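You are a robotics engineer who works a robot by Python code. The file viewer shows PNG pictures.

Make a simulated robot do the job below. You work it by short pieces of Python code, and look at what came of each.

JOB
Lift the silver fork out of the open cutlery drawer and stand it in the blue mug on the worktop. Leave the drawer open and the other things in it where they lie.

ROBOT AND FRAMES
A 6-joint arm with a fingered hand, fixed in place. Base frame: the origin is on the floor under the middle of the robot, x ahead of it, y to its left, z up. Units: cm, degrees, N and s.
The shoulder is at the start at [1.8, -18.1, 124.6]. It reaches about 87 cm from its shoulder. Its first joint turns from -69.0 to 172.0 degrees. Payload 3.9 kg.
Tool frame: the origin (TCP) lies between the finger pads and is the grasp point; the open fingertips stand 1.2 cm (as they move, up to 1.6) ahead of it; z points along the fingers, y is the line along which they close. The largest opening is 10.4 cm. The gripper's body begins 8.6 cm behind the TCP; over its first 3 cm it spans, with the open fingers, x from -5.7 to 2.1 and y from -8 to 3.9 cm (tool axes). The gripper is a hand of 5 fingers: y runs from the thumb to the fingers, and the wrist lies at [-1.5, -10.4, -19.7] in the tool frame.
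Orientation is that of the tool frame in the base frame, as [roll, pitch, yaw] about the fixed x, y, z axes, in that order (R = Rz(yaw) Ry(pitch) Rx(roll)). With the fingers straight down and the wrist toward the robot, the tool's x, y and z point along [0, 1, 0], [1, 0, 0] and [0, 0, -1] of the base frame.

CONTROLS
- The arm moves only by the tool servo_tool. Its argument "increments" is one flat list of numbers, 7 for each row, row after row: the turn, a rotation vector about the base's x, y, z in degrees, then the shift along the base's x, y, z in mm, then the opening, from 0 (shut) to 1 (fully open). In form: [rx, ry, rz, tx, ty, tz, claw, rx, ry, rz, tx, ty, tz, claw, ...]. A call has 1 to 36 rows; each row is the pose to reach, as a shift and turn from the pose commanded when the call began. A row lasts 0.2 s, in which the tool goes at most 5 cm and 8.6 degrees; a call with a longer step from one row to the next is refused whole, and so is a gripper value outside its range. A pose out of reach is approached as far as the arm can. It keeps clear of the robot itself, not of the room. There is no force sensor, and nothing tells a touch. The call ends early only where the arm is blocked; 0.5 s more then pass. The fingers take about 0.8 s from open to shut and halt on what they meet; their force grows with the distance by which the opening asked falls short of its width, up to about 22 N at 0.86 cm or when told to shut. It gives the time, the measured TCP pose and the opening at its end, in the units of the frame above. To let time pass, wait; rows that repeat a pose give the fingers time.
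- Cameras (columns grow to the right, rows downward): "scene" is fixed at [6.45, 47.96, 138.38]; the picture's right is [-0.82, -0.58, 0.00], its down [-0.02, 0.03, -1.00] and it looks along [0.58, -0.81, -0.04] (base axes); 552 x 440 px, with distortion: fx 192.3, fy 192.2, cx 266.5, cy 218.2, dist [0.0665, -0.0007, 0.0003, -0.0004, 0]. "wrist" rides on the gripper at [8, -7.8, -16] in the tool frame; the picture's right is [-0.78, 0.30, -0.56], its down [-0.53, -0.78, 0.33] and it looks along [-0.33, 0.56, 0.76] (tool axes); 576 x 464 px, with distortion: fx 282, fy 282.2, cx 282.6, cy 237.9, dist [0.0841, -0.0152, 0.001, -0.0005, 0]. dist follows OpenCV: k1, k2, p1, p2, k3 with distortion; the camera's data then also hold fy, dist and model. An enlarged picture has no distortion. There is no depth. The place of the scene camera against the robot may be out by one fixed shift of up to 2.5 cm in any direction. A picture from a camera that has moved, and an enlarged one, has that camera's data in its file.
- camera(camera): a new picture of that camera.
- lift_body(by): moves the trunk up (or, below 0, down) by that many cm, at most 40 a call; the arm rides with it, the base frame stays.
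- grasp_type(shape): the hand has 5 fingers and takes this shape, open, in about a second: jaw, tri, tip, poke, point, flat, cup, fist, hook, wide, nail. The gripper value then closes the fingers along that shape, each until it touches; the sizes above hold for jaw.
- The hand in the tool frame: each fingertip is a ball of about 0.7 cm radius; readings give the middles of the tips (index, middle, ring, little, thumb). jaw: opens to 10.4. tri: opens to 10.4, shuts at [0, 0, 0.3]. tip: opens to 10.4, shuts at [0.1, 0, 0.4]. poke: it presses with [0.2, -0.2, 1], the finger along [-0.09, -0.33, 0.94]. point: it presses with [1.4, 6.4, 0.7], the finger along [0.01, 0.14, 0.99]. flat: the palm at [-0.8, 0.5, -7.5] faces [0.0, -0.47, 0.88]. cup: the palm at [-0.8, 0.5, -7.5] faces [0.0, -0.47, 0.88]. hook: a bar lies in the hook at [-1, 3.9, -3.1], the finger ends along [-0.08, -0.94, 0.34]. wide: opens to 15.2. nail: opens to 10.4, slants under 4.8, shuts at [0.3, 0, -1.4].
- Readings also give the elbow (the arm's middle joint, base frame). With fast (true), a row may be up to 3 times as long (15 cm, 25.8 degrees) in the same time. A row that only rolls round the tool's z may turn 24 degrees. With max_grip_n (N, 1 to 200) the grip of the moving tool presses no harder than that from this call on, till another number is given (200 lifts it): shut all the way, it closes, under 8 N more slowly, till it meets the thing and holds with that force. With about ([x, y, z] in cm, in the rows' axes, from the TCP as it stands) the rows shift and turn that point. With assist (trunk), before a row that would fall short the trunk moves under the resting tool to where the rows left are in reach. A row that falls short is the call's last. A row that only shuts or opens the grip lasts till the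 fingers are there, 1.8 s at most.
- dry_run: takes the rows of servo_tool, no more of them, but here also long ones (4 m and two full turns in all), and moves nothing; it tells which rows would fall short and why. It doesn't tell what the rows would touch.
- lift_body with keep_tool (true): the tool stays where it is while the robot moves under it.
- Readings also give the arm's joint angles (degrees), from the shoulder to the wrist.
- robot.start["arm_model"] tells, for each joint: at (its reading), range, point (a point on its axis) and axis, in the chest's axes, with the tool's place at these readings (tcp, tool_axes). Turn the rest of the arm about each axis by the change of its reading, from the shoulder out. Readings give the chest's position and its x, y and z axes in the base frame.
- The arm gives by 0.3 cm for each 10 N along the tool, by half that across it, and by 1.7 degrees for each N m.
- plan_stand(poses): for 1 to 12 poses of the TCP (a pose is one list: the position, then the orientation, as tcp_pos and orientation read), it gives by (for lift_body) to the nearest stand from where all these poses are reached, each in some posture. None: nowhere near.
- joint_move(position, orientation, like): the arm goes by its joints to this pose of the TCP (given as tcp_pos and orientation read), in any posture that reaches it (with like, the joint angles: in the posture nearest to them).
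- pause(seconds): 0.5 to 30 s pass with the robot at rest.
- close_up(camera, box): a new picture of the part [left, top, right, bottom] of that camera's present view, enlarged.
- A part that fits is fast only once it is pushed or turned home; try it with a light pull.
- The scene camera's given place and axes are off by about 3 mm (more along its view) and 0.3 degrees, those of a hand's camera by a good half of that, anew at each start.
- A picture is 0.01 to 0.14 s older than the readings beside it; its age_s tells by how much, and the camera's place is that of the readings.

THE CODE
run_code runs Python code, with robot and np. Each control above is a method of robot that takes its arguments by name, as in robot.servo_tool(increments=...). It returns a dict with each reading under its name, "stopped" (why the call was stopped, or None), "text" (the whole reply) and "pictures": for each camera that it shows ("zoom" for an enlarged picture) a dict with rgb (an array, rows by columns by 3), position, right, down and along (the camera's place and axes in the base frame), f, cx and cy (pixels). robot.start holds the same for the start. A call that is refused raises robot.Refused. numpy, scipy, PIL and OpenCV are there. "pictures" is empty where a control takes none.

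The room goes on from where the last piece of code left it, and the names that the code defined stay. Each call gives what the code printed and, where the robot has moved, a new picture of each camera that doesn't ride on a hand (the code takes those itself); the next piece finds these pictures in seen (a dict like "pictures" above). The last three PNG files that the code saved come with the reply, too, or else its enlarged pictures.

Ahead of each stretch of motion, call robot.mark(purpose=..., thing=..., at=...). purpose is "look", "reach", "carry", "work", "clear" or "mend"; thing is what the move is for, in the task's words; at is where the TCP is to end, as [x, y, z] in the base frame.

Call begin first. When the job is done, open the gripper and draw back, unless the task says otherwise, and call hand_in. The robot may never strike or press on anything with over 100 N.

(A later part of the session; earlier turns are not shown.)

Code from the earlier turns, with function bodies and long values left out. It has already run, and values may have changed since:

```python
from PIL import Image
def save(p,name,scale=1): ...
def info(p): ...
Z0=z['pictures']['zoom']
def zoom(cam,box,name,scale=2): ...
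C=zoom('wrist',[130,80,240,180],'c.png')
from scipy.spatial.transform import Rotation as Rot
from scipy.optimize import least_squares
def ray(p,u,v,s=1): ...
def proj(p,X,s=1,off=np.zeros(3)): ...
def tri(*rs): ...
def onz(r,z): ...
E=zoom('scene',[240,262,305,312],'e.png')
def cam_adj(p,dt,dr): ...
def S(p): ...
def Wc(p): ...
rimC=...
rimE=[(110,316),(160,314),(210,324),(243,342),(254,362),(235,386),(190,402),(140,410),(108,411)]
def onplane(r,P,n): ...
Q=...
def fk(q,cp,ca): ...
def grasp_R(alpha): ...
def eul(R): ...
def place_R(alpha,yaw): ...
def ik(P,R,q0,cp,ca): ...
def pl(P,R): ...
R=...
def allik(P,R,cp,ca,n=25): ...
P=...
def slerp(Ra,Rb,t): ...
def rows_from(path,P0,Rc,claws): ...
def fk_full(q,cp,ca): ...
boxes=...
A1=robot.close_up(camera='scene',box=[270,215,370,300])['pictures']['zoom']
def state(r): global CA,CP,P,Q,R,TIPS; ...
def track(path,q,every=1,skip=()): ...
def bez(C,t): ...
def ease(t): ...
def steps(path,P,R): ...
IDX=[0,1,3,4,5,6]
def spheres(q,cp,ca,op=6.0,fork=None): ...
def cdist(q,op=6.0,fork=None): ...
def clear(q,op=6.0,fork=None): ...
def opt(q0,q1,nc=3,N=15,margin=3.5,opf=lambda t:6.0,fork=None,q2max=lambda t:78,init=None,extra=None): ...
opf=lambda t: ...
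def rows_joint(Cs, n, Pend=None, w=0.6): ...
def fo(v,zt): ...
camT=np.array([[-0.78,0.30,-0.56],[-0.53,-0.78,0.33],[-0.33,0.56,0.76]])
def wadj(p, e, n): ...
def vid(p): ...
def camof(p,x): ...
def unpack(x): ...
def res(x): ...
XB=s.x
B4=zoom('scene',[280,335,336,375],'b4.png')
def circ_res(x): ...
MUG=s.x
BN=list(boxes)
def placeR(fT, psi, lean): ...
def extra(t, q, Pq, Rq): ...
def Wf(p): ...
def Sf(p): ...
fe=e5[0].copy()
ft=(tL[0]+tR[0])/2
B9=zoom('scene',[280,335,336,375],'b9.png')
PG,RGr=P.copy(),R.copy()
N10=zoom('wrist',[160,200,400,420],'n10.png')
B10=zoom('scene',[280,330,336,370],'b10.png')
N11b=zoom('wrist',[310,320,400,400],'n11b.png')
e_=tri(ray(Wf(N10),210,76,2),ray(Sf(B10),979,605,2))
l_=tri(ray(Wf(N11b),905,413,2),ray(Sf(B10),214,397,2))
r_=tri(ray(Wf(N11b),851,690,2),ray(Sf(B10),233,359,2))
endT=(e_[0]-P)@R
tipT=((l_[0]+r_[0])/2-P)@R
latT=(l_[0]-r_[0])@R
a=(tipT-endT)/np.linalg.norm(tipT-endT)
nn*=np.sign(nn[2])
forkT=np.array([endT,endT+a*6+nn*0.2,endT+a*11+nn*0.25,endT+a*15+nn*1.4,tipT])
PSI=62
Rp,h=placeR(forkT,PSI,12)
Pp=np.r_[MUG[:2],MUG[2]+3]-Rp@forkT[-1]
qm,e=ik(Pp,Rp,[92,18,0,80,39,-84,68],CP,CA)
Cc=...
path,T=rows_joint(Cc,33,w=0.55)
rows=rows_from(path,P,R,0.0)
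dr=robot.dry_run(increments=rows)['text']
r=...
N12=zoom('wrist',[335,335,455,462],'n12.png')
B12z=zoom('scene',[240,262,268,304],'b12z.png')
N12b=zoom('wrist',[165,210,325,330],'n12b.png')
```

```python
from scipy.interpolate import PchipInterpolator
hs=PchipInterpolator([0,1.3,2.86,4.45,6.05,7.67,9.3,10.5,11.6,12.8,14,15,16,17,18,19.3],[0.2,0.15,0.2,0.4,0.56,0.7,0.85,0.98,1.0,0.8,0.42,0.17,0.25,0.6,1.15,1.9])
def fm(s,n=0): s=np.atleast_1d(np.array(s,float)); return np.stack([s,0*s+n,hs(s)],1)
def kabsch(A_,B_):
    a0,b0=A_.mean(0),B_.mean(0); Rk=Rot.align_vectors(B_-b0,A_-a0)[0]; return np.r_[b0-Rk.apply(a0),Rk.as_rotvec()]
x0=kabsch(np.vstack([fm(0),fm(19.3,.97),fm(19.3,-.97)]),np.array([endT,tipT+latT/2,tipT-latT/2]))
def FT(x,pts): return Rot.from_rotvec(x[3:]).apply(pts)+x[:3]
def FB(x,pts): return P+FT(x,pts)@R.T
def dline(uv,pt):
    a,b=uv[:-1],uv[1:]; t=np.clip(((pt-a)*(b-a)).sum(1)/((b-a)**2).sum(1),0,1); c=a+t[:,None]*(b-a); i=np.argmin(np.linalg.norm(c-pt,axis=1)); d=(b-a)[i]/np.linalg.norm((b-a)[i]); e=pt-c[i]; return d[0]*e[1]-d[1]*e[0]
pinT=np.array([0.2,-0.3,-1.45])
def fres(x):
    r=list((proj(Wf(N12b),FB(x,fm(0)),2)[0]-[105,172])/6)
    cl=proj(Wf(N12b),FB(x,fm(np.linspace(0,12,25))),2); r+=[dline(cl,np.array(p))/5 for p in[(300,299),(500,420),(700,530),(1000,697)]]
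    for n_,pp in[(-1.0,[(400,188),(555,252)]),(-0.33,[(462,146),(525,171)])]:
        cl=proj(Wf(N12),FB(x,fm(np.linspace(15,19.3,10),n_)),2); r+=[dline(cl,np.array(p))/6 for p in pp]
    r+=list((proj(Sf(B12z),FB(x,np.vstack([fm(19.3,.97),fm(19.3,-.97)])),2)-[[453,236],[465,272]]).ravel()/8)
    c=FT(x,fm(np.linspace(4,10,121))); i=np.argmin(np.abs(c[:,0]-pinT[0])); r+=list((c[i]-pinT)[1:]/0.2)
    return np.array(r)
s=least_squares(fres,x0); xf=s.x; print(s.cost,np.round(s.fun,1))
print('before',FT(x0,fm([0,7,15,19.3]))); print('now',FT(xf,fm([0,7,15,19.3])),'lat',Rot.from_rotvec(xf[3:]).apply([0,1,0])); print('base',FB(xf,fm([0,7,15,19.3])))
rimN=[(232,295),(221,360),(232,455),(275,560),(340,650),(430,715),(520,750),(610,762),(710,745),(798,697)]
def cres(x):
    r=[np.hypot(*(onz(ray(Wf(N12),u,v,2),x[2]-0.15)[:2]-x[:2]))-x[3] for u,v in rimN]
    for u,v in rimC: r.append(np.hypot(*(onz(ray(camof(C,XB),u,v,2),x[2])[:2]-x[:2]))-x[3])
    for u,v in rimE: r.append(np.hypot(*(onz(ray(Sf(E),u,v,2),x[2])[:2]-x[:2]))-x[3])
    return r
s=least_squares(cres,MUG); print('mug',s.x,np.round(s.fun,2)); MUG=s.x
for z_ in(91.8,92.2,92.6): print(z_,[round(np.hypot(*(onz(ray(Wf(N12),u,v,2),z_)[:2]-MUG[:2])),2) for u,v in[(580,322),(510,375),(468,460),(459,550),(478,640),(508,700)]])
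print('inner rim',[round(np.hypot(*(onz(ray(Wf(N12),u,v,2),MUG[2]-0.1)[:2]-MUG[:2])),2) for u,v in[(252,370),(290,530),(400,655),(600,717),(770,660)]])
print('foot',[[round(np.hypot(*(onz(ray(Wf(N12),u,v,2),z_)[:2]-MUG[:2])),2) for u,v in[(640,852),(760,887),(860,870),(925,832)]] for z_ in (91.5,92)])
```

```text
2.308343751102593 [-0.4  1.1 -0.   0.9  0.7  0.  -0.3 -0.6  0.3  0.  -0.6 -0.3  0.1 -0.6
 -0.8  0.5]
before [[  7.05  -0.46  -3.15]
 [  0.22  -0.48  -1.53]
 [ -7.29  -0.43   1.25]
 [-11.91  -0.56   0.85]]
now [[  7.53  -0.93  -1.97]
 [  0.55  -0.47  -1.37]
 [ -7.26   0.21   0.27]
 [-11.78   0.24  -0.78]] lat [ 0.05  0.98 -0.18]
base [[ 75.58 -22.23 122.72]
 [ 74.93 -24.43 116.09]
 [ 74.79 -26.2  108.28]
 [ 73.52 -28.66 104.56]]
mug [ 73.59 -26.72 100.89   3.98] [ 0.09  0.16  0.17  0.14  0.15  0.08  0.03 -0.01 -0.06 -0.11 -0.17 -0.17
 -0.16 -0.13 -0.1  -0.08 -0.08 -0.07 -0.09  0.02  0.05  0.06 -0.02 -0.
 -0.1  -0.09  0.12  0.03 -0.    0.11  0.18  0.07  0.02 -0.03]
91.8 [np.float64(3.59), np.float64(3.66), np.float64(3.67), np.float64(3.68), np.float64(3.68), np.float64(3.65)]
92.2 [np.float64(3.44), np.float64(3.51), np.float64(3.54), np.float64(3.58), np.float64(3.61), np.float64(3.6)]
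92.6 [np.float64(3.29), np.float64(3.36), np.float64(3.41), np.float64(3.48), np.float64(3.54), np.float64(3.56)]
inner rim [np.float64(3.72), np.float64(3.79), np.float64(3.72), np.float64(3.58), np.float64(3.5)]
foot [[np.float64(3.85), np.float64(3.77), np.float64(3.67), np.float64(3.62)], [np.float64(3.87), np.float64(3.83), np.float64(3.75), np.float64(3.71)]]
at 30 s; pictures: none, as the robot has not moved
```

```python
B12k=zoom('scene',[242,236,272,266],'b12k.png')
def toolray(p,u,v,Pt,et):
    Rt=Rot.from_euler('xyz',et,degrees=True).as_matrix(); o,d=ray(Sf(p),u,v,2); return (o-np.array(Pt))@Rt,d@Rt
pA=([45.39,-41.29,98.14],[-176.2,-0.2,89.8]); p4=([44.64,-45.25,63.07],[177.4,11.8,-167.3]); p9=([45.63,-44.97,61.22],[178.3,13.8,-166.7])
print('ring PIP',tri(toolray(A1,422,684,*pA),toolray(B4,574,398,*p4)))
for nm,uv in[('little',(499,362)),('ring',(542,448)),('middle',(602,520)),('little corner',(470,352)),('ring corner',(510,445))]:
    o,d=toolray(B9,*uv,*p9); print(nm,[np.round(o+d*(y_-o[1])/d[1],2) for y_ in(2,3,4)])
```

```text
b12k.png {'position': array([  6.45,  47.96, 138.38]), 'right': array([-0.82, -0.58,  0.  ]), 'down': array([-0.02,  0.03, -1.  ]), 'along': array([ 0.58, -0.81, -0.04]), 'f': 2855.5, 'cx': 416.6, 'cy': -263.8, 'age_s': 0.099} (443, 552, 3)
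ring PIP (array([-3.22,  2.7 , -3.76]), [0.01, 0.01])
little [array([-4.76,  2.  , -5.23]), array([-4.75,  3.  , -5.94]), array([-4.74,  4.  , -6.64])]
ring [array([-3.22,  2.  , -3.64]), array([-3.22,  3.  , -4.36]), array([-3.23,  4.  , -5.08])]
middle [array([-1.39,  2.  , -2.62]), array([-1.42,  3.  , -3.35]), array([-1.44,  4.  , -4.08])]
little corner [array([-5.49,  2.  , -5.12]), array([-5.48,  3.  , -5.82]), array([-5.46,  4.  , -6.53])]
ring corner [array([-3.97,  2.  , -3.31]), array([-3.97,  3.  , -4.03]), array([-3.97,  4.  , -4.75])]
at 30 s; pictures: b12k.png
```

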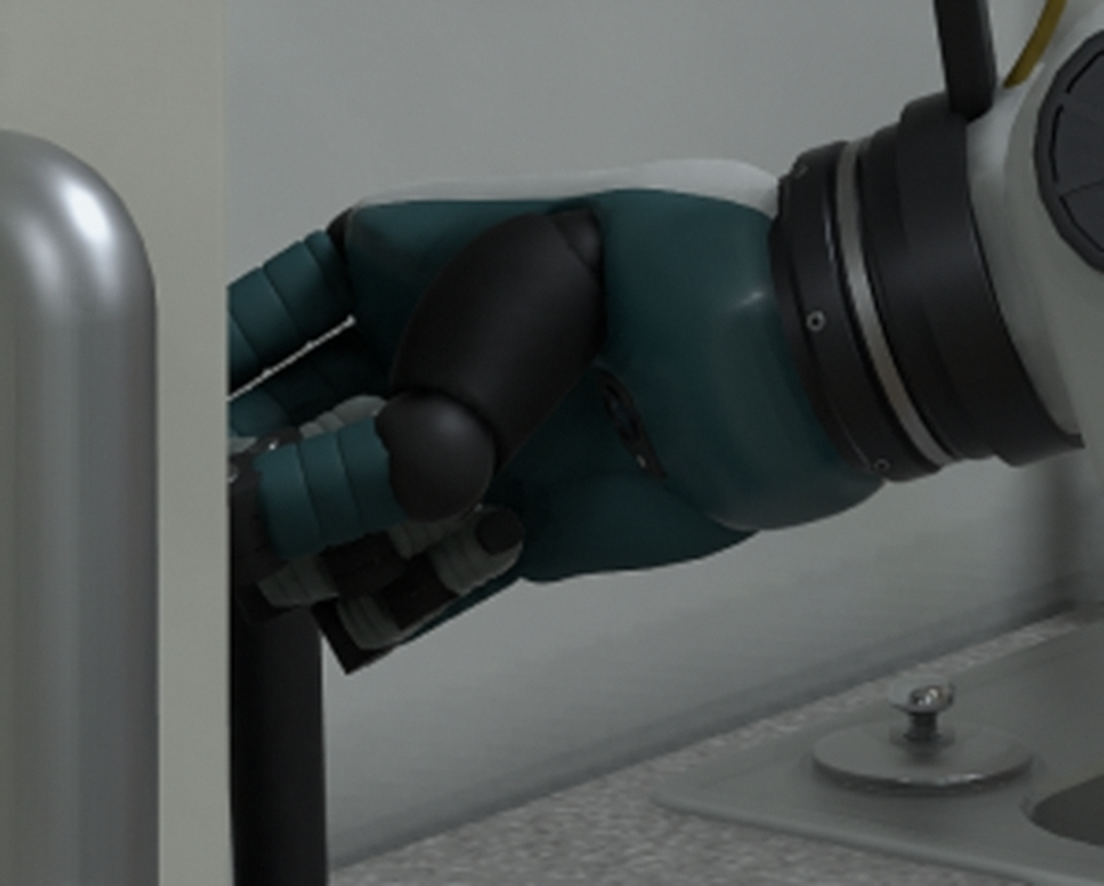

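```python
pc=(P.copy(),r['orientation'])
print('little corner',tri(toolray(B9,470,352,*p9),toolray(B12k,347,673,*pc)))
chains=[([-4.9,3.0,-7.6],[-4.75,1.9,-5.0],[-4.1,-0.1,-5.1],[-3.6,-0.55,-6.78]),([-3.2,3.6,-7.2],[-3.22,2.5,-3.6],[-2.8,0,-4.2],[-2.46,-0.49,-6.3]),([-1.3,3.9,-7],[-1.4,2.7,-2.9],[-1.1,0,-3.4],[-0.96,-0.28,-5.6]),([0.6,3.9,-7],[0.1,4.4,-3.3],[0.2,2.3,-2],[0.35,0.62,-1.39]),([0.3,-4.5,-6],[0.2,-3.2,-2.6],[0.26,-1.16,-1.48]),([-4.6,1.5,-8],[-4.2,-1,-10.5],[-3.5,-3,-12])]
HP=np.array([np.array(a)+(np.array(b)-np.array(a))*t for ch in chains for a,b in zip(ch,ch[1:]) for t in np.linspace(0,1,5)])
def rimclear(Pq,Rq):
    B_=Pq+HP@Rq.T; rad=np.hypot(*(B_[:,:2]-MUG[:2]).T); dz=np.maximum(B_[:,2]-(MUG[2]-0.15),0)
    d=np.hypot(rad-3.82,dz)-0.2-0.95; i=d.argmin(); return round(float(d[i]),2),np.round(HP[i],1)
fpts=FT(xf,np.vstack([fm(np.linspace(8,12,5)),fm([13,14,15,17,19.3],1.1),fm([13,14,15,17,19.3],-1.1)]))
def forkclear(Pq,Rq):
    B_=Pq+fpts@Rq.T; m=B_[:,2]<MUG[2]+0.3
    return round(float(3.6-np.hypot(*(B_[m,:2]-MUG[:2]).T).max()),2) if m.any() else 9
tipT=FT(xf,fm(19.3))[0]; endT=FT(xf,fm(0))[0]
ax=R@(endT-tipT); hh=np.r_[ax[:2]/np.linalg.norm(ax[:2]),0]; lat=np.cross([0,0,1],hh); print('lean',np.degrees(np.arccos(ax[2]/np.linalg.norm(ax))),hh)
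for dl in(-6,-3,0,4):
  for off in(1.8,2.4):
    Rq=Rot.from_rotvec(lat*np.radians(dl)).as_matrix()@R
    Pq=np.r_[MUG[:2]-hh[:2]*off,92.3]-Rq@tipT
    q,e=ik(Pq,Rq,Q,CP,CA); print(dl,off,Pq,rimclear(Pq,Rq),forkclear(Pq,Rq),np.round(q),clear(q,1.0) , [ (round(float(v),1),BN[j]) for j,v in enumerate(cdist(q,1.0)[0].min(0)) if v<6])
```

```text
little corner (array([-5.39,  1.54, -4.63]), [0.17, 0.17])
lean 20.403512318550035 [0.31 0.95 0.  ]
-6 1.8 [ 75.03 -24.59 103.28] (-1.1, array([-4.4,  0.9, -5. ])) 1.2 [ 72.  22.   0.  91.  45. -74.  67.] ('hand', 'mug', -0.8) [(3.8, 'worktop'), (5.4, 'wmug'), (5.3, 'kettle'), (-0.8, 'mug')]
-6 2.4 [ 74.84 -25.16 103.28] (-0.77, array([-4.1, -0.1, -5.1])) 0.65 [ 72.  23.   0.  91.  46. -74.  67.] ('hand', 'mug', -0.8) [(4.0, 'worktop'), (5.0, 'wmug'), (5.4, 'kettle'), (-0.8, 'mug')]
-3 1.8 [ 75.2  -24.05 103.04] (-1.15, array([-4.8,  1.9, -5. ])) 1.21 [ 73.  20.   0.  90.  43. -76.  65.] ('hand', 'mug', -0.8) [(3.7, 'worktop'), (5.2, 'kettle'), (-0.8, 'mug')]
-3 2.4 [ 75.02 -24.62 103.04] (-1.04, array([-4.4,  0.9, -5. ])) 0.65 [ 73.  21.   0.  91.  44. -76.  65.] ('hand', 'mug', -0.8) [(4.0, 'worktop'), (5.9, 'wmug'), (5.3, 'kettle'), (-0.8, 'mug')]
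0 1.8 [ 75.37 -23.52 102.78] (-0.88, array([-4.8,  2.2, -5.6])) 1.21 [ 74.  18.   0.  90.  40. -79.  63.] ('hand', 'mug', -0.8) [(3.3, 'worktop'), (5.2, 'kettle'), (-0.8, 'mug')]
0 2.4 [ 75.19 -24.09 102.78] (-1.05, array([-4.6,  1.4, -5. ])) 0.66 [ 74.  19.   0.  90.  41. -78.  63.] ('hand', 'mug', -0.8) [(3.5, 'worktop'), (5.2, 'kettle'), (-0.8, 'mug')]
4 1.8 [ 75.59 -22.83 102.37] (-0.89, array([-4.8,  2.2, -5.6])) 1.22 [ 76.  16.   0.  89.  36. -81.  60.] ('hand', 'mug', -0.8) [(2.8, 'worktop'), (5.2, 'kettle'), (-0.8, 'mug')]
4 2.4 [ 75.41 -23.41 102.37] (-0.86, array([-4.8,  2.2, -5.6])) 0.67 [ 75.  17.   0.  89.  37. -81.  61.] ('hand', 'mug', -0.8) [(3.0, 'worktop'), (5.2, 'kettle'), (-0.8, 'mug')]
at 30 s; pictures: none, as the robot has not moved
```

```python
out=[]
for dl in range(-12,16,3):
  for ds in range(-20,21,5):
    Rq=Rot.from_rotvec(lat*np.radians(dl)).as_matrix()@Rot.from_rotvec(hh*np.radians(ds)).as_matrix()@R
    a_=Rq@(endT-tipT); ln=np.degrees(np.arccos(a_[2]/np.linalg.norm(a_))); h2=a_[:2]/np.linalg.norm(a_[:2])
    best=None
    for ox in np.arange(-2.5,2.6,0.5):
      for oy in np.arange(-2.5,2.6,0.5):
        if np.array([ox,oy])@h2>-0.9: continue
        for z_ in np.arange(92.3,94.6,0.2):
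            Pq=np.r_[MUG[:2]+[ox,oy],z_]-Rq@tipT
            if forkclear(Pq,Rq)<0.55: break
            if rimclear(Pq,Rq)[0]>=0.4:
                if best is None or z_<best[0]: best=(round(z_,1),dl,ds,ox,oy,round(ln),np.round(Pq,1))
                break
    if best: out.append(best)
for b in sorted(out,key=lambda b:b[0])[:16]: print(b)
print([b for b in out if b[2]==0])
```

```text
(np.float64(93.3), -12, -10, np.float64(-1.5), np.float64(-2.0), 13, array([ 72. , -25.4, 104.6]))
(np.float64(93.3), -12, -5, np.float64(-1.5), np.float64(-2.0), 10, array([ 72.8, -25.7, 104.7]))
(np.float64(93.3), 6, -10, np.float64(0.0), np.float64(-1.5), 28, array([ 74.5, -21.7, 103.1]))
(np.float64(93.3), 9, -5, np.float64(-1.0), np.float64(-2.0), 30, array([ 74.5, -22. , 102.8]))
(np.float64(93.3), 9, 0, np.float64(-1.5), np.float64(-1.5), 29, array([ 74.9, -21.8, 102.8]))
(np.float64(93.5), -12, 0, np.float64(-1.5), np.float64(-2.0), 8, array([ 73.7, -26. , 104.9]))
(np.float64(93.5), -12, 15, np.float64(-0.5), np.float64(-2.0), 17, array([ 77.3, -26.7, 104.3]))
(np.float64(93.5), -12, 20, np.float64(-1.0), np.float64(-2.0), 21, array([ 77.6, -26.9, 104. ]))
(np.float64(93.5), 0, -15, np.float64(0.5), np.float64(-1.0), 25, array([ 73.8, -22. , 103.8]))
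(np.float64(93.5), 3, -15, np.float64(0.5), np.float64(-1.5), 28, array([ 74. , -22. , 103.5]))
(np.float64(93.5), 3, -10, np.float64(0.0), np.float64(-1.5), 25, array([ 74.3, -22.2, 103.6]))
(np.float64(93.5), 3, -5, np.float64(-1.0), np.float64(-1.0), 24, array([ 74.2, -22. , 103.7]))
(np.float64(93.5), 6, -15, np.float64(0.5), np.float64(-2.0), 30, array([ 74.1, -22. , 103.2]))
(np.float64(93.5), 6, -5, np.float64(-1.5), np.float64(-1.5), 27, array([ 73.9, -22. , 103.4]))
(np.float64(93.7), -12, 5, np.float64(-1.5), np.float64(-2.0), 10, array([ 74.6, -26.2, 105. ]))
(np.float64(93.7), -12, 10, np.float64(-1.5), np.float64(-2.0), 13, array([ 75.5, -26.5, 104.8]))
[(np.float64(93.5), -12, 0, np.float64(-1.5), np.float64(-2.0), 8, array([ 73.7, -26. , 104.9])), (np.float64(94.1), -9, 0, np.float64(-1.5), np.float64(-2.0), 11, array([ 73.9, -25.4, 105.3])), (np.float64(94.1), -6, 0, np.float64(0.5), np.float64(-2.0), 14, array([ 76.1, -24.9, 105.1])), (np.float64(94.1), -3, 0, np.float64(-1.5), np.float64(-1.0), 17, array([ 74.2, -23.3, 104.8])), (np.float64(93.7), 0, 0, np.float64(-1.5), np.float64(-0.5), 20, array([ 74.4, -22.3, 104.2])), (np.float64(93.7), 3, 0, np.float64(-2.0), np.float64(-1.0), 23, array([ 74.1, -22.3, 103.9])), (np.float64(93.7), 6, 0, np.float64(-2.0), np.float64(-1.5), 26, array([ 74.2, -22.3, 103.6])), (np.float64(93.3), 9, 0, np.float64(-1.5), np.float64(-1.5), 29, array([ 74.9, -21.8, 102.8]))]
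at 30 s; pictures: none, as the robot has not moved
```

```python
Rq=Rot.from_rotvec(lat*np.radians(3)).as_matrix()@Rot.from_rotvec(hh*np.radians(-7)).as_matrix()@R
Pq=np.r_[MUG[:2]+[-0.6,-1.3],93.5]-Rq@tipT; print(Pq,rimclear(Pq,Rq),forkclear(Pq,Rq))
tip0=P+R@tipT; tip1=Pq+Rq@tipT
path=[]
for u in np.linspace(0,1,11)[1:]:
    t=0.8*ease(u)+0.2*u; Rt=slerp(R,Rq,t); tp=tip0+(tip1-tip0)*np.array([min(1,t*1.5),min(1,t*1.5),t]); path.append((tp-Rt@tipT,Rt))
    q,e=ik(*path[-1],Q,CP,CA); d,sp=cdist(q,1.0); print(np.round(tp,1),rimclear(*path[-1])[0],forkclear(*path[-1]),[(round(float(v),1),BN[j]) for j,v in enumerate(d.min(0)) if v<5 and BN[j]!='mug'])
rows=rows_from(path,P,R,0.0); dr=robot.dry_run(increments=rows)['text']; print(dr)
if dr.startswith('every') and min(forkclear(*p) for p in path)>0.4 and rimclear(Pq,Rq)[0]>0.3:
    robot.mark(purpose='carry',thing='silver fork',at=[float(v) for v in Pq])
    r=robot.servo_tool(increments=rows); print(r['text']); state(r)
    W13=robot.camera(camera='wrist')['pictures']['wrist']; save(W13,'w13.png',2)
    B13=zoom('scene',[238,255,288,305],'b13.png')
```

```text
[ 74.26 -22.2  103.69] (0.43, array([-4.8,  2.2, -5.6])) 1.01
[ 73.5 -28.6 104.1] 10.38 9 [(3.8, 'worktop'), (4.8, 'kettle')]
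[ 73.4 -28.5 103.3] 9.55 9 [(3.6, 'worktop'), (4.9, 'kettle')]
[ 73.3 -28.4 102.1] 8.38 9 [(3.6, 'worktop')]
[ 73.2 -28.3 100.6] 6.98 1.3 [(4.0, 'worktop')]
[ 73.1 -28.2  99. ] 5.46 1.46 [(4.6, 'worktop')]
[ 73.  -28.   97.4] 3.97 1.57 [(4.0, 'worktop')]
[ 73. -28.  96.] 2.63 1.31 [(3.6, 'worktop')]
[ 73.  -28.   94.8] 1.57 1.09 [(3.6, 'worktop')]
[ 73.  -28.   93.9] 0.8 1.04 [(3.7, 'worktop')]
[ 73.  -28.   93.5] 0.43 1.01 [(3.9, 'worktop')]
every row is in reach
fingertips at the last pose, as now bent (base frame): [[74.2, -23.2, 104.8], [71.3, -26.6, 105.4], [70.6, -27.8, 104.2], [70.2, -28.6, 103.4], [72.5, -22.5, 104.6]]
t: 32.5
tcp_pos: [74.23, -22.11, 103.83]
orientation: [163.1, -63.1, 77.3]
grip_width: 0.09
shape: nail
fingertips: [[0.42, 0.65, -1.2], [-0.96, -0.28, -5.62], [-2.46, -0.49, -6.3], [-3.6, -0.55, -6.78], [0.26, -1.16, -1.48]]
joint angles: [72.6, 15.5, 0.0, 95.5, 35.0, -78.3, 59.3]
elbow: [36.62, -27.04, 85.55]
joints allow a turn about the tool's z of: [70.0, -100.0]
trunk travel left (down, up): [-13.0, 32.7]
chest position: [4.74, -0.27, 101.47]
chest axes: [[0.9601, 0.0007, -0.2796], [0.0, 1.0, 0.0026], [0.2796, -0.0025, 0.9601]]
b13.png {'position': array([  6.45,  47.96, 138.38]), 'right': array([-0.82, -0.58,  0.  ]), 'down': array([-0.02,  0.03, -1.  ]), 'along': array([ 0.58, -0.81, -0.04]), 'f': 1737.8, 'cx': 307.4, 'cy': -331.2, 'age_s': 0.105} (443, 552, 3)
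at 33 s; pictures: scene, w13.png, b13.png
```

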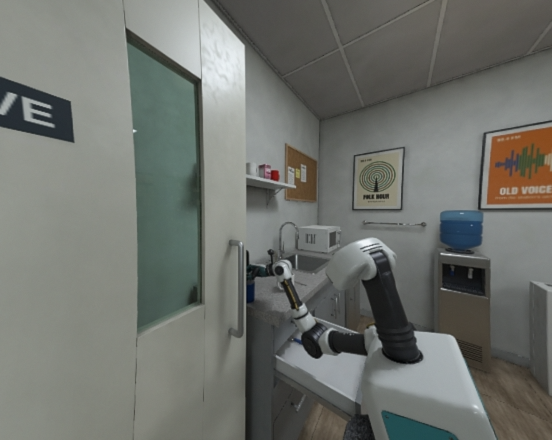

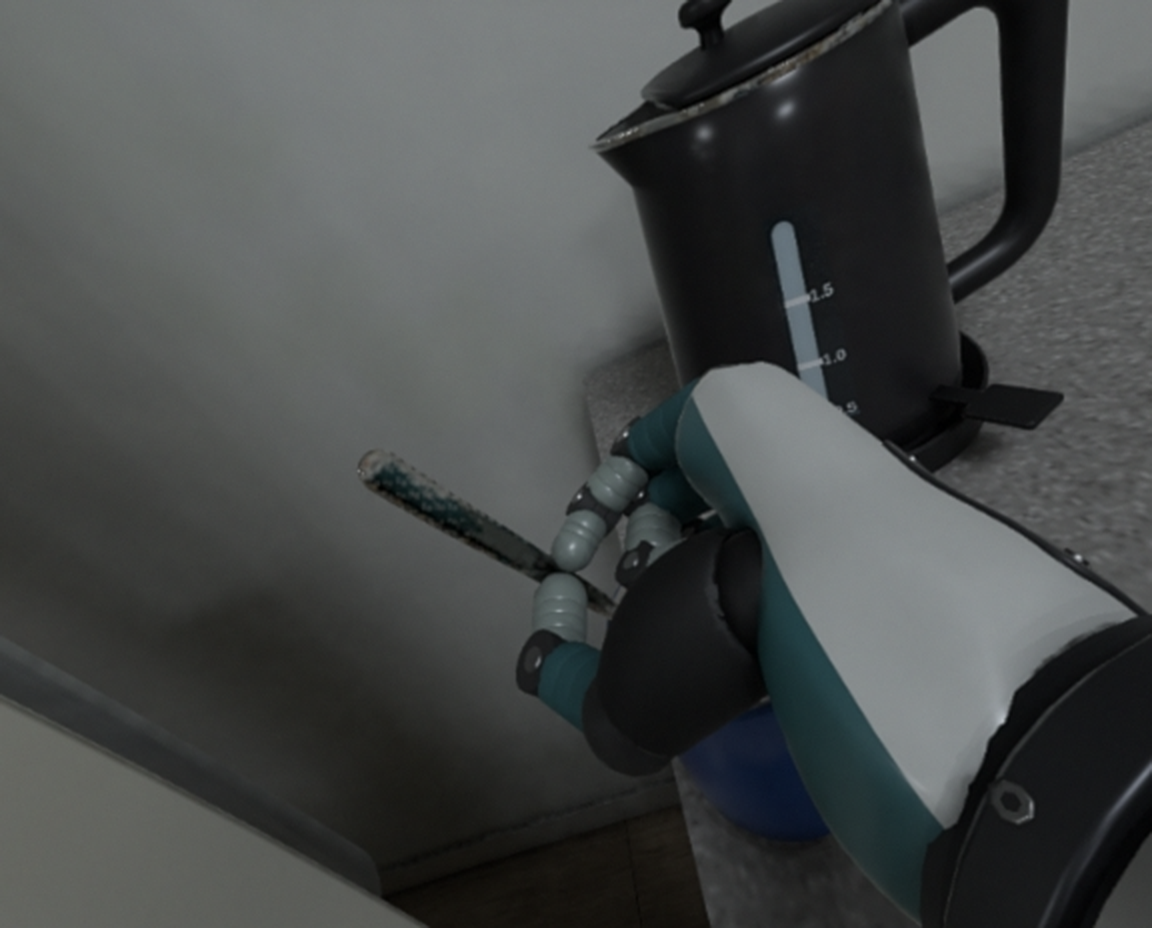

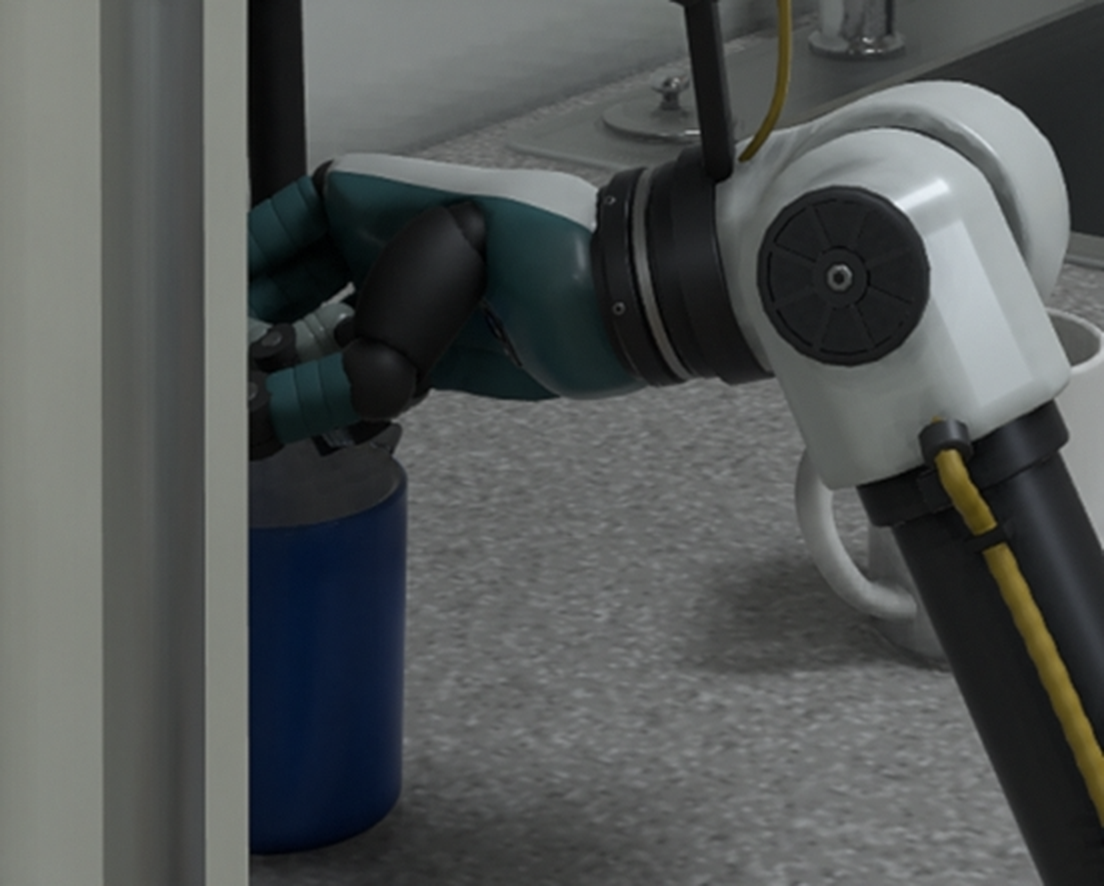

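```python
Pe=np.array([64.5,-34.0,114.5]); zt=np.array([0.55,0.52,-0.65]); zt/=np.linalg.norm(zt); yt=np.cross(zt,[0,0,1.]); yt/=np.linalg.norm(yt); Re=np.stack([np.cross(yt,zt),yt,zt],1)
cam={'position':Pe+Re@[8,-7.8,-16],'right':Re@camT[0],'down':Re@camT[1],'along':Re@camT[2],'f':282,'cx':282.6,'cy':237.9}
print('mug in wrist view',proj(cam,[MUG[:3],[MUG[0],MUG[1],92],[75,-19,108]]))
path=[(P,R)]*3; claws=[0.10,0.2,0.3]
for u in np.linspace(0,1,11)[1:]:
    t=0.85*ease(u)+0.15*u; Rt=slerp(R,Re,t**1.5)
    path.append((bez([P,P+[-0.5,-2.0,5.0],Pe+[3,3,-1.5],Pe],t),Rt)); claws.append(0.3+0.7*max(0,(u-0.45)/0.55))
q=Q.copy()
for (Pq,Rq),c in list(zip(path,claws))[3:]:
    q,e=ik(Pq,Rq,q,CP,CA); d,sp=cdist(q,0.7+5*c); print(np.round(Pq,1),round(c,2),np.round(q),round(e,2),rimclear(Pq,Rq)[0],[(round(float(v),1),BN[j]) for j,v in enumerate(d.min(0)) if v<6 and BN[j]!='mug'])
rows=rows_from(path,P,R,claws); dr=robot.dry_run(increments=rows)['text']; print(steps(path,P,R),dr)
```

```text
mug in wrist view [[217.72 320.6 ]
 [242.27 345.15]
 [116.54 323.38]]
[ 74.2 -22.3 104.4] 0.3 [ 73.  17.   0.  95.  36. -79.  60.] 0.0 1.05 [(3.8, 'worktop'), (5.6, 'kettle')]
[ 73.9 -22.9 105.5] 0.3 [ 75.  17.   0.  95.  36. -80.  60.] 0.0 1.86 [(3.9, 'worktop'), (5.6, 'kettle')]
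[ 73.2 -24.  107. ] 0.3 [ 77.  18.   0.  95.  36. -83.  62.] 0.0 3.46 [(4.5, 'worktop')]
[ 71.9 -25.7 108.7] 0.3 [ 79.  20.   0.  96.  35. -88.  63.] 0.0 5.89 [(5.6, 'worktop')]
[ 70.3 -27.7 110.5] 0.36 [ 82.  22.   0.  97.  34. -93.  65.] 0.0 8.55 [(5.6, 'worktop')]
[ 68.5 -29.7 112. ] 0.49 [ 85.  24.   0.  97.  33. -99.  67.] 0.0 11.32 [(5.4, 'worktop')]
[ 66.9 -31.5 113.1] 0.62 [  88.   25.    0.   97.   30. -105.   67.] 0.0 13.36 [(5.4, 'worktop')]
[ 65.6 -32.9 113.9] 0.75 [  90.   25.    0.   97.   28. -109.   67.] 0.0 14.8 [(5.5, 'worktop')]
[ 64.8 -33.7 114.3] 0.87 [  92.   24.    0.   96.   25. -112.   66.] 0.0 15.71 [(5.5, 'worktop')]
[ 64.5 -34.  114.5] 1.0 [  93.   24.    0.   96.   23. -113.   66.] 0.0 16.09 [(5.6, 'worktop')]
(np.float64(3.1308887031403687), np.float64(4.342423574997158)) every row is in reach
fingertips at the last pose, as now bent (base frame): [[64.4, -34.9, 115.6], [60.8, -37.1, 117.4], [59.5, -38.0, 116.7], [58.7, -38.7, 116.1], [63.0, -33.7, 115.7]]
at 33 s; pictures: scene
```

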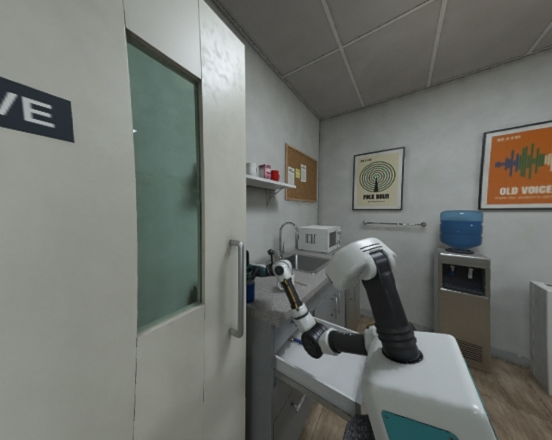

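```python
robot.mark(purpose='clear',thing='silver fork',at=[64.5,-34.0,112.0])
r=robot.servo_tool(increments=rows_from([(P,R)]*3,P,R,[0.1,0.2,0.3])); print(r['text']); state(r)
W14=robot.camera(camera='wrist')['pictures']['wrist']; save(W14,'w14.png',2)
```

```text
t: 34.4
tcp_pos: [74.23, -22.1, 103.86]
orientation: [163.0, -63.1, 77.3]
grip_width: 3.1
shape: nail
fingertips: [[0.24, 2.35, -1.43], [-0.89, -0.47, -4.81], [-2.42, -0.68, -5.55], [-3.68, -0.82, -6.24], [0.24, -2.4, -1.46]]
joint angles: [72.7, 15.4, 0.0, 95.5, 35.0, -78.4, 59.3]
elbow: [36.54, -27.1, 85.65]
joints allow a turn about the tool's z of: [70.0, -100.0]
trunk travel left (down, up): [-13.0, 32.7]
chest position: [4.74, -0.28, 101.47]
chest axes: [[0.9601, 0.0007, -0.2796], [0.0, 1.0, 0.0026], [0.2796, -0.0025, 0.9601]]
at 34 s; pictures: scene, w14.png
```

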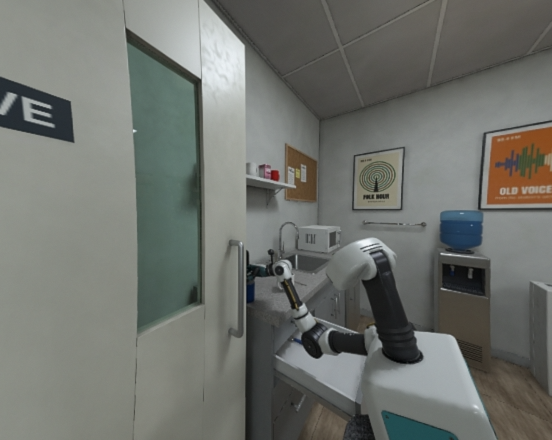

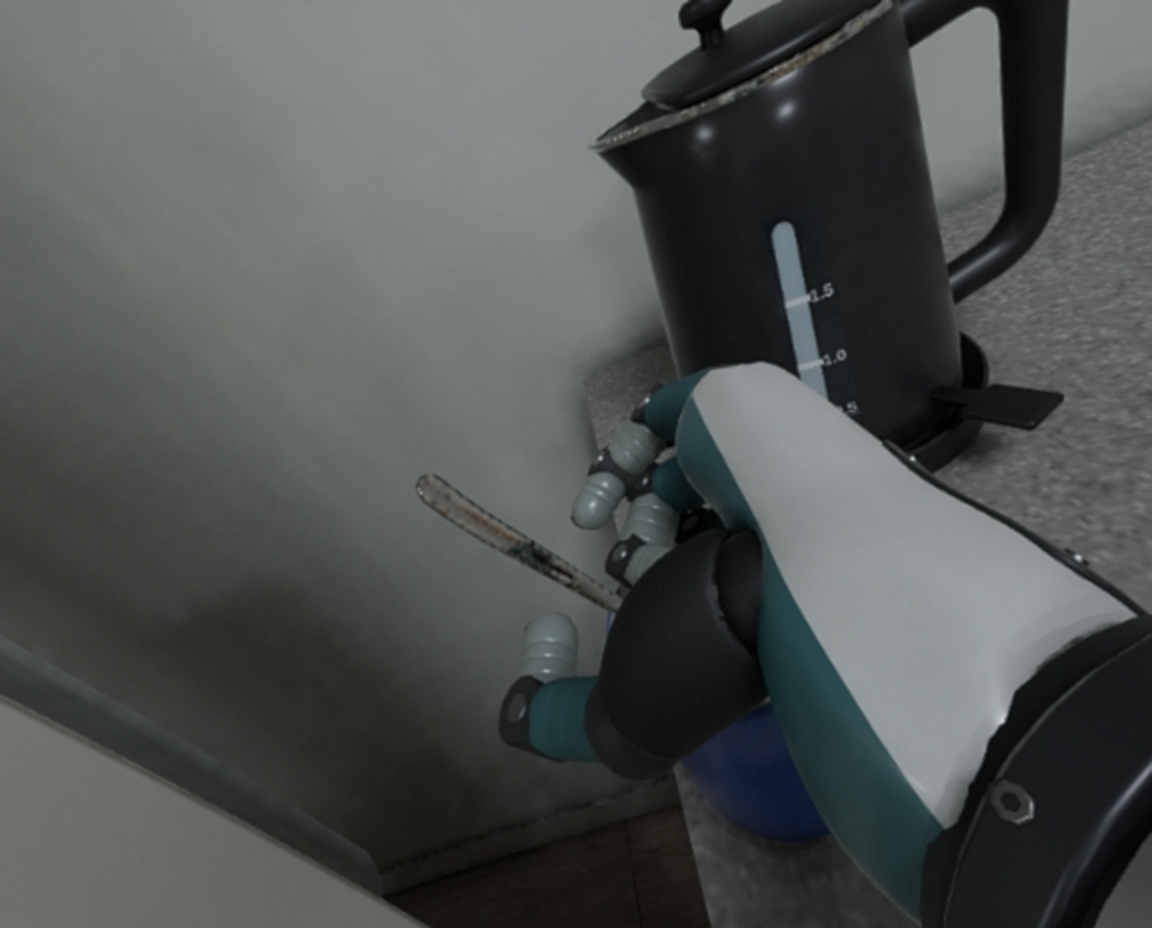

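```python
Pe=np.array([64.3,-34.5,112.5]); zt=np.array([0.54,0.58,-0.61]); zt/=np.linalg.norm(zt); yt=np.cross(zt,[0,0,1.]); yt/=np.linalg.norm(yt); Re=np.stack([np.cross(yt,zt),yt,zt],1)
path=[];claws=[]
for u in np.linspace(0,1,11)[1:]:
    t=0.85*ease(u)+0.15*u; path.append((bez([P,P+[-0.5,-2.5,4.5],Pe+[3,3,-1.0],Pe],t),slerp(R,Re,t**1.5))); claws.append(0.3+0.7*max(0,(u-0.45)/0.55))
q=Q.copy(); ok=True
for (Pq,Rq),c in zip(path,claws):
    q,e=ik(Pq,Rq,q,CP,CA); d,sp=cdist(q,0.7+5*c); m=min(v for j,v in enumerate(d.min(0)) if BN[j]!='mug'); ok&=(e<0.05 and m>2.5 and rimclear(Pq,Rq)[0]>0.5)
print(np.round(q),ok)
rows=rows_from(path,P,R,claws); dr=robot.dry_run(increments=rows)['text']; print(dr)
if ok and dr.startswith('every'):
    robot.mark(purpose='clear',thing='silver fork',at=[float(v) for v in Pe])
    r=robot.servo_tool(increments=rows); print(r['text']); state(r)
    W15_=robot.camera(camera='wrist')['pictures']['wrist']; save(W15_,'wf.png',2)
    Nf=zoom('wrist',[100,250,300,410],'nf.png')
    Bf=robot.close_up(camera='scene',box=[235,255,385,405])['pictures']['zoom']; save(Bf,'bf.png',2)
```

```text
[  86.   30.    0.  100.   35. -108.   70.] True
every row is in reach
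fingertips at the last pose, as now bent (base frame): [[65.3, -36.8, 113.5], [61.1, -37.3, 114.6], [59.7, -38.4, 113.9], [58.9, -39.1, 113.3], [61.8, -33.6, 113.5]]
t: 36.9
tcp_pos: [64.21, -34.52, 112.33]
orientation: [-179.9, -52.7, 46.8]
grip_width: 10.2
shape: nail
fingertips: [[0.11, 5.72, 0.32], [-0.89, -0.47, -4.81], [-2.42, -0.68, -5.55], [-3.68, -0.82, -6.24], [-0.03, -6.03, 0.17]]
joint angles: [86.3, 29.4, 0.0, 101.0, 34.0, -108.2, 70.2]
elbow: [36.17, -34.28, 93.43]
joints allow a turn about the tool's z of: [10.0, -140.0]
trunk travel left (down, up): [-13.0, 32.7]
chest position: [4.63, -0.26, 101.55]
chest axes: [[0.9602, 0.0008, -0.2792], [0.0, 1.0, 0.0031], [0.2792, -0.003, 0.9602]]
nf.png {'position': array([ 53.33, -35.  , 128.53]), 'right': array([-0.41, -0.87, -0.28]), 'down': array([-0.61,  0.49, -0.63]), 'along': array([ 0.68, -0.09, -0.73]), 'f': 835.8, 'cx': 524.4, 'cy': -34.4, 'age_s': 0.034} (461, 576, 3)
at 37 s; pictures: scene, wf.png, nf.png, bf.png
```

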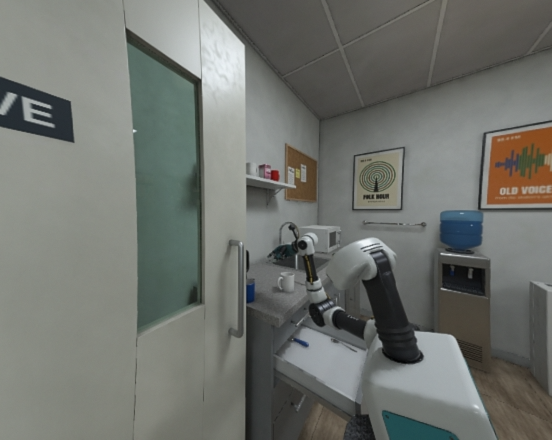

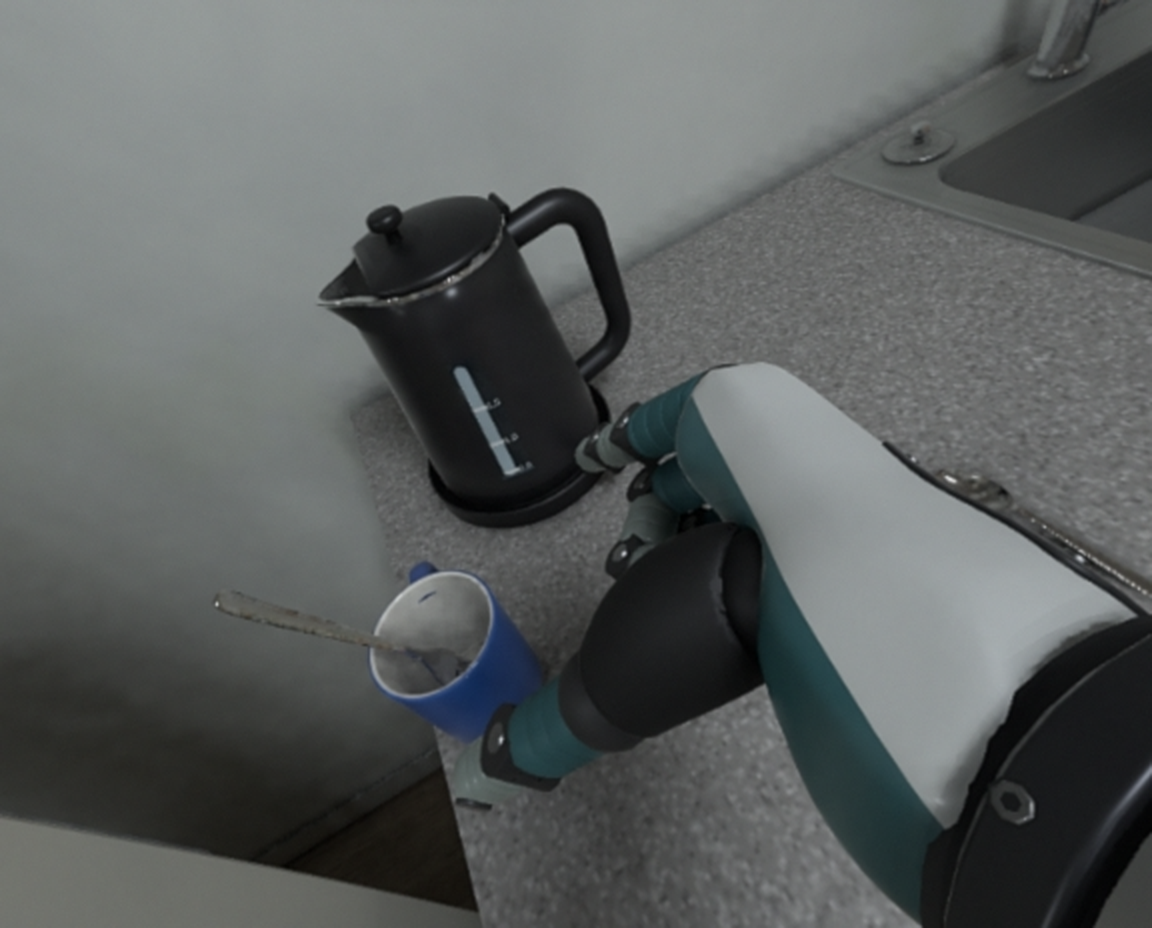

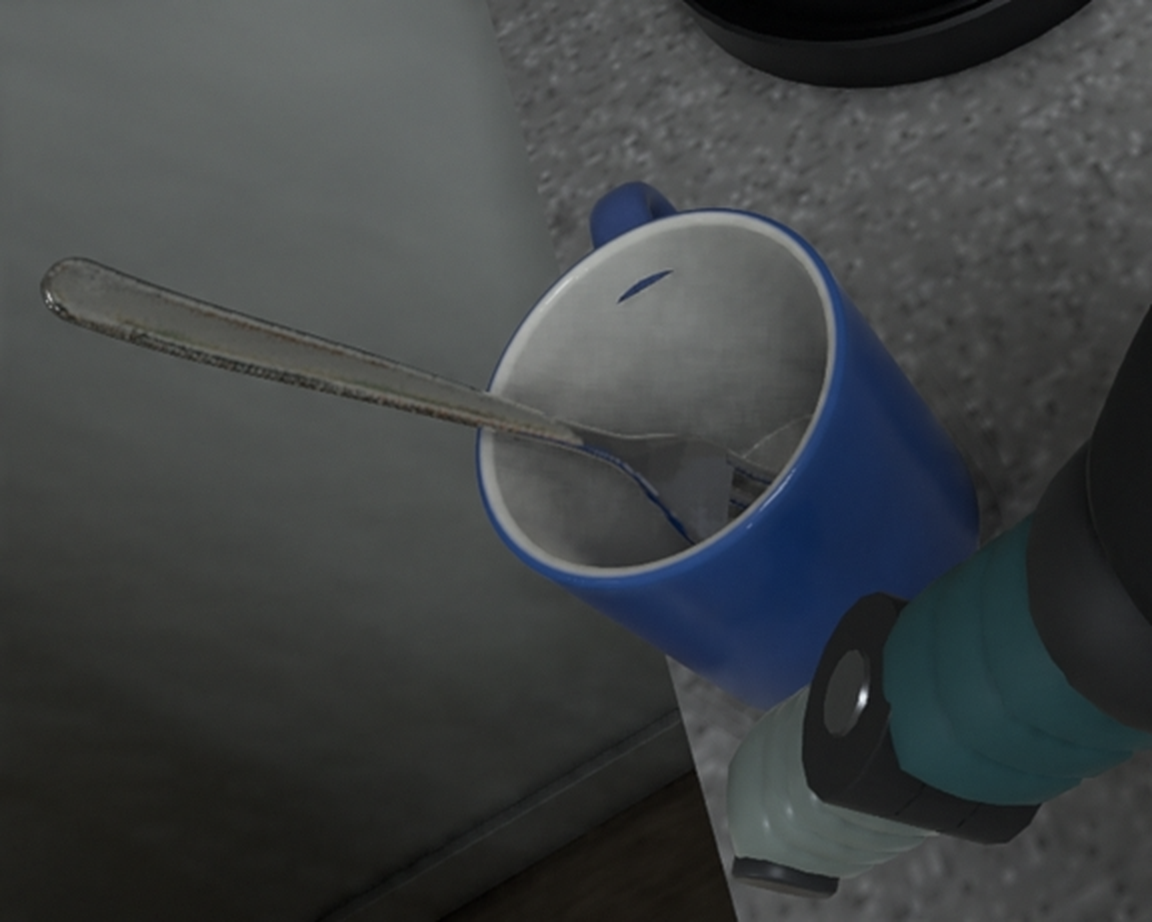

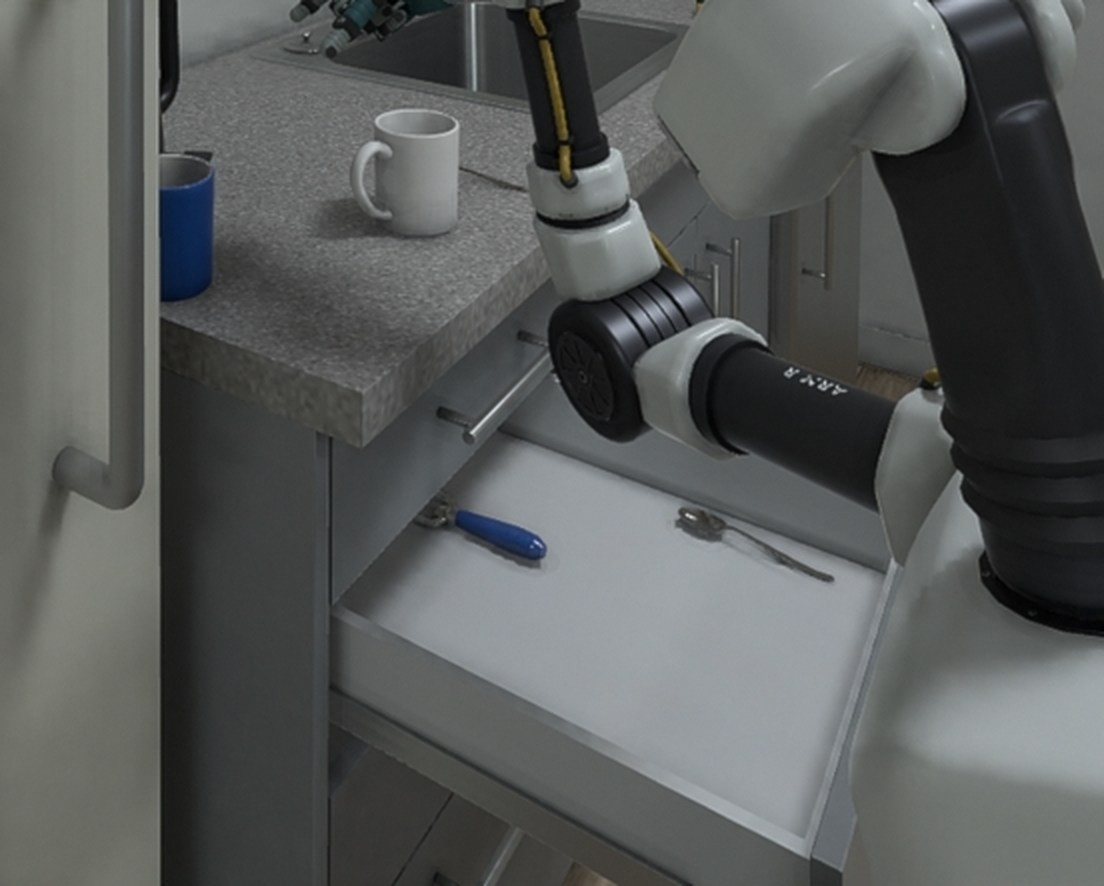

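```python
Z0n=robot.close_up(camera='scene',box=[262,305,372,405])['pictures']['zoom']; En=robot.close_up(camera='scene',box=[240,262,305,312])['pictures']['zoom']
Image.fromarray(np.vstack([np.hstack([Z0['rgb'],Z0n['rgb']]),np.hstack([E['rgb'],En['rgb']])])).save('cmp.png')
```

```text
at 37 s; pictures: cmp.png
```

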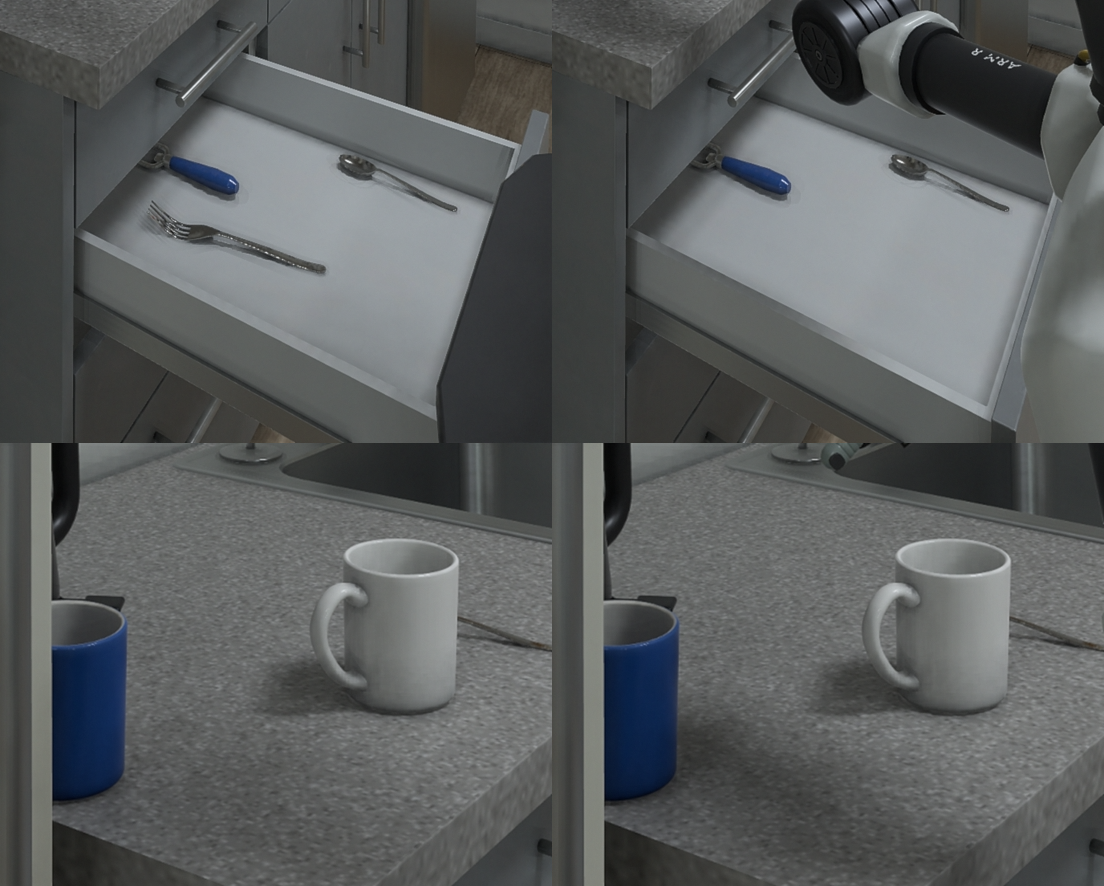

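Request:
hand_in()

```text
Handed in.
```

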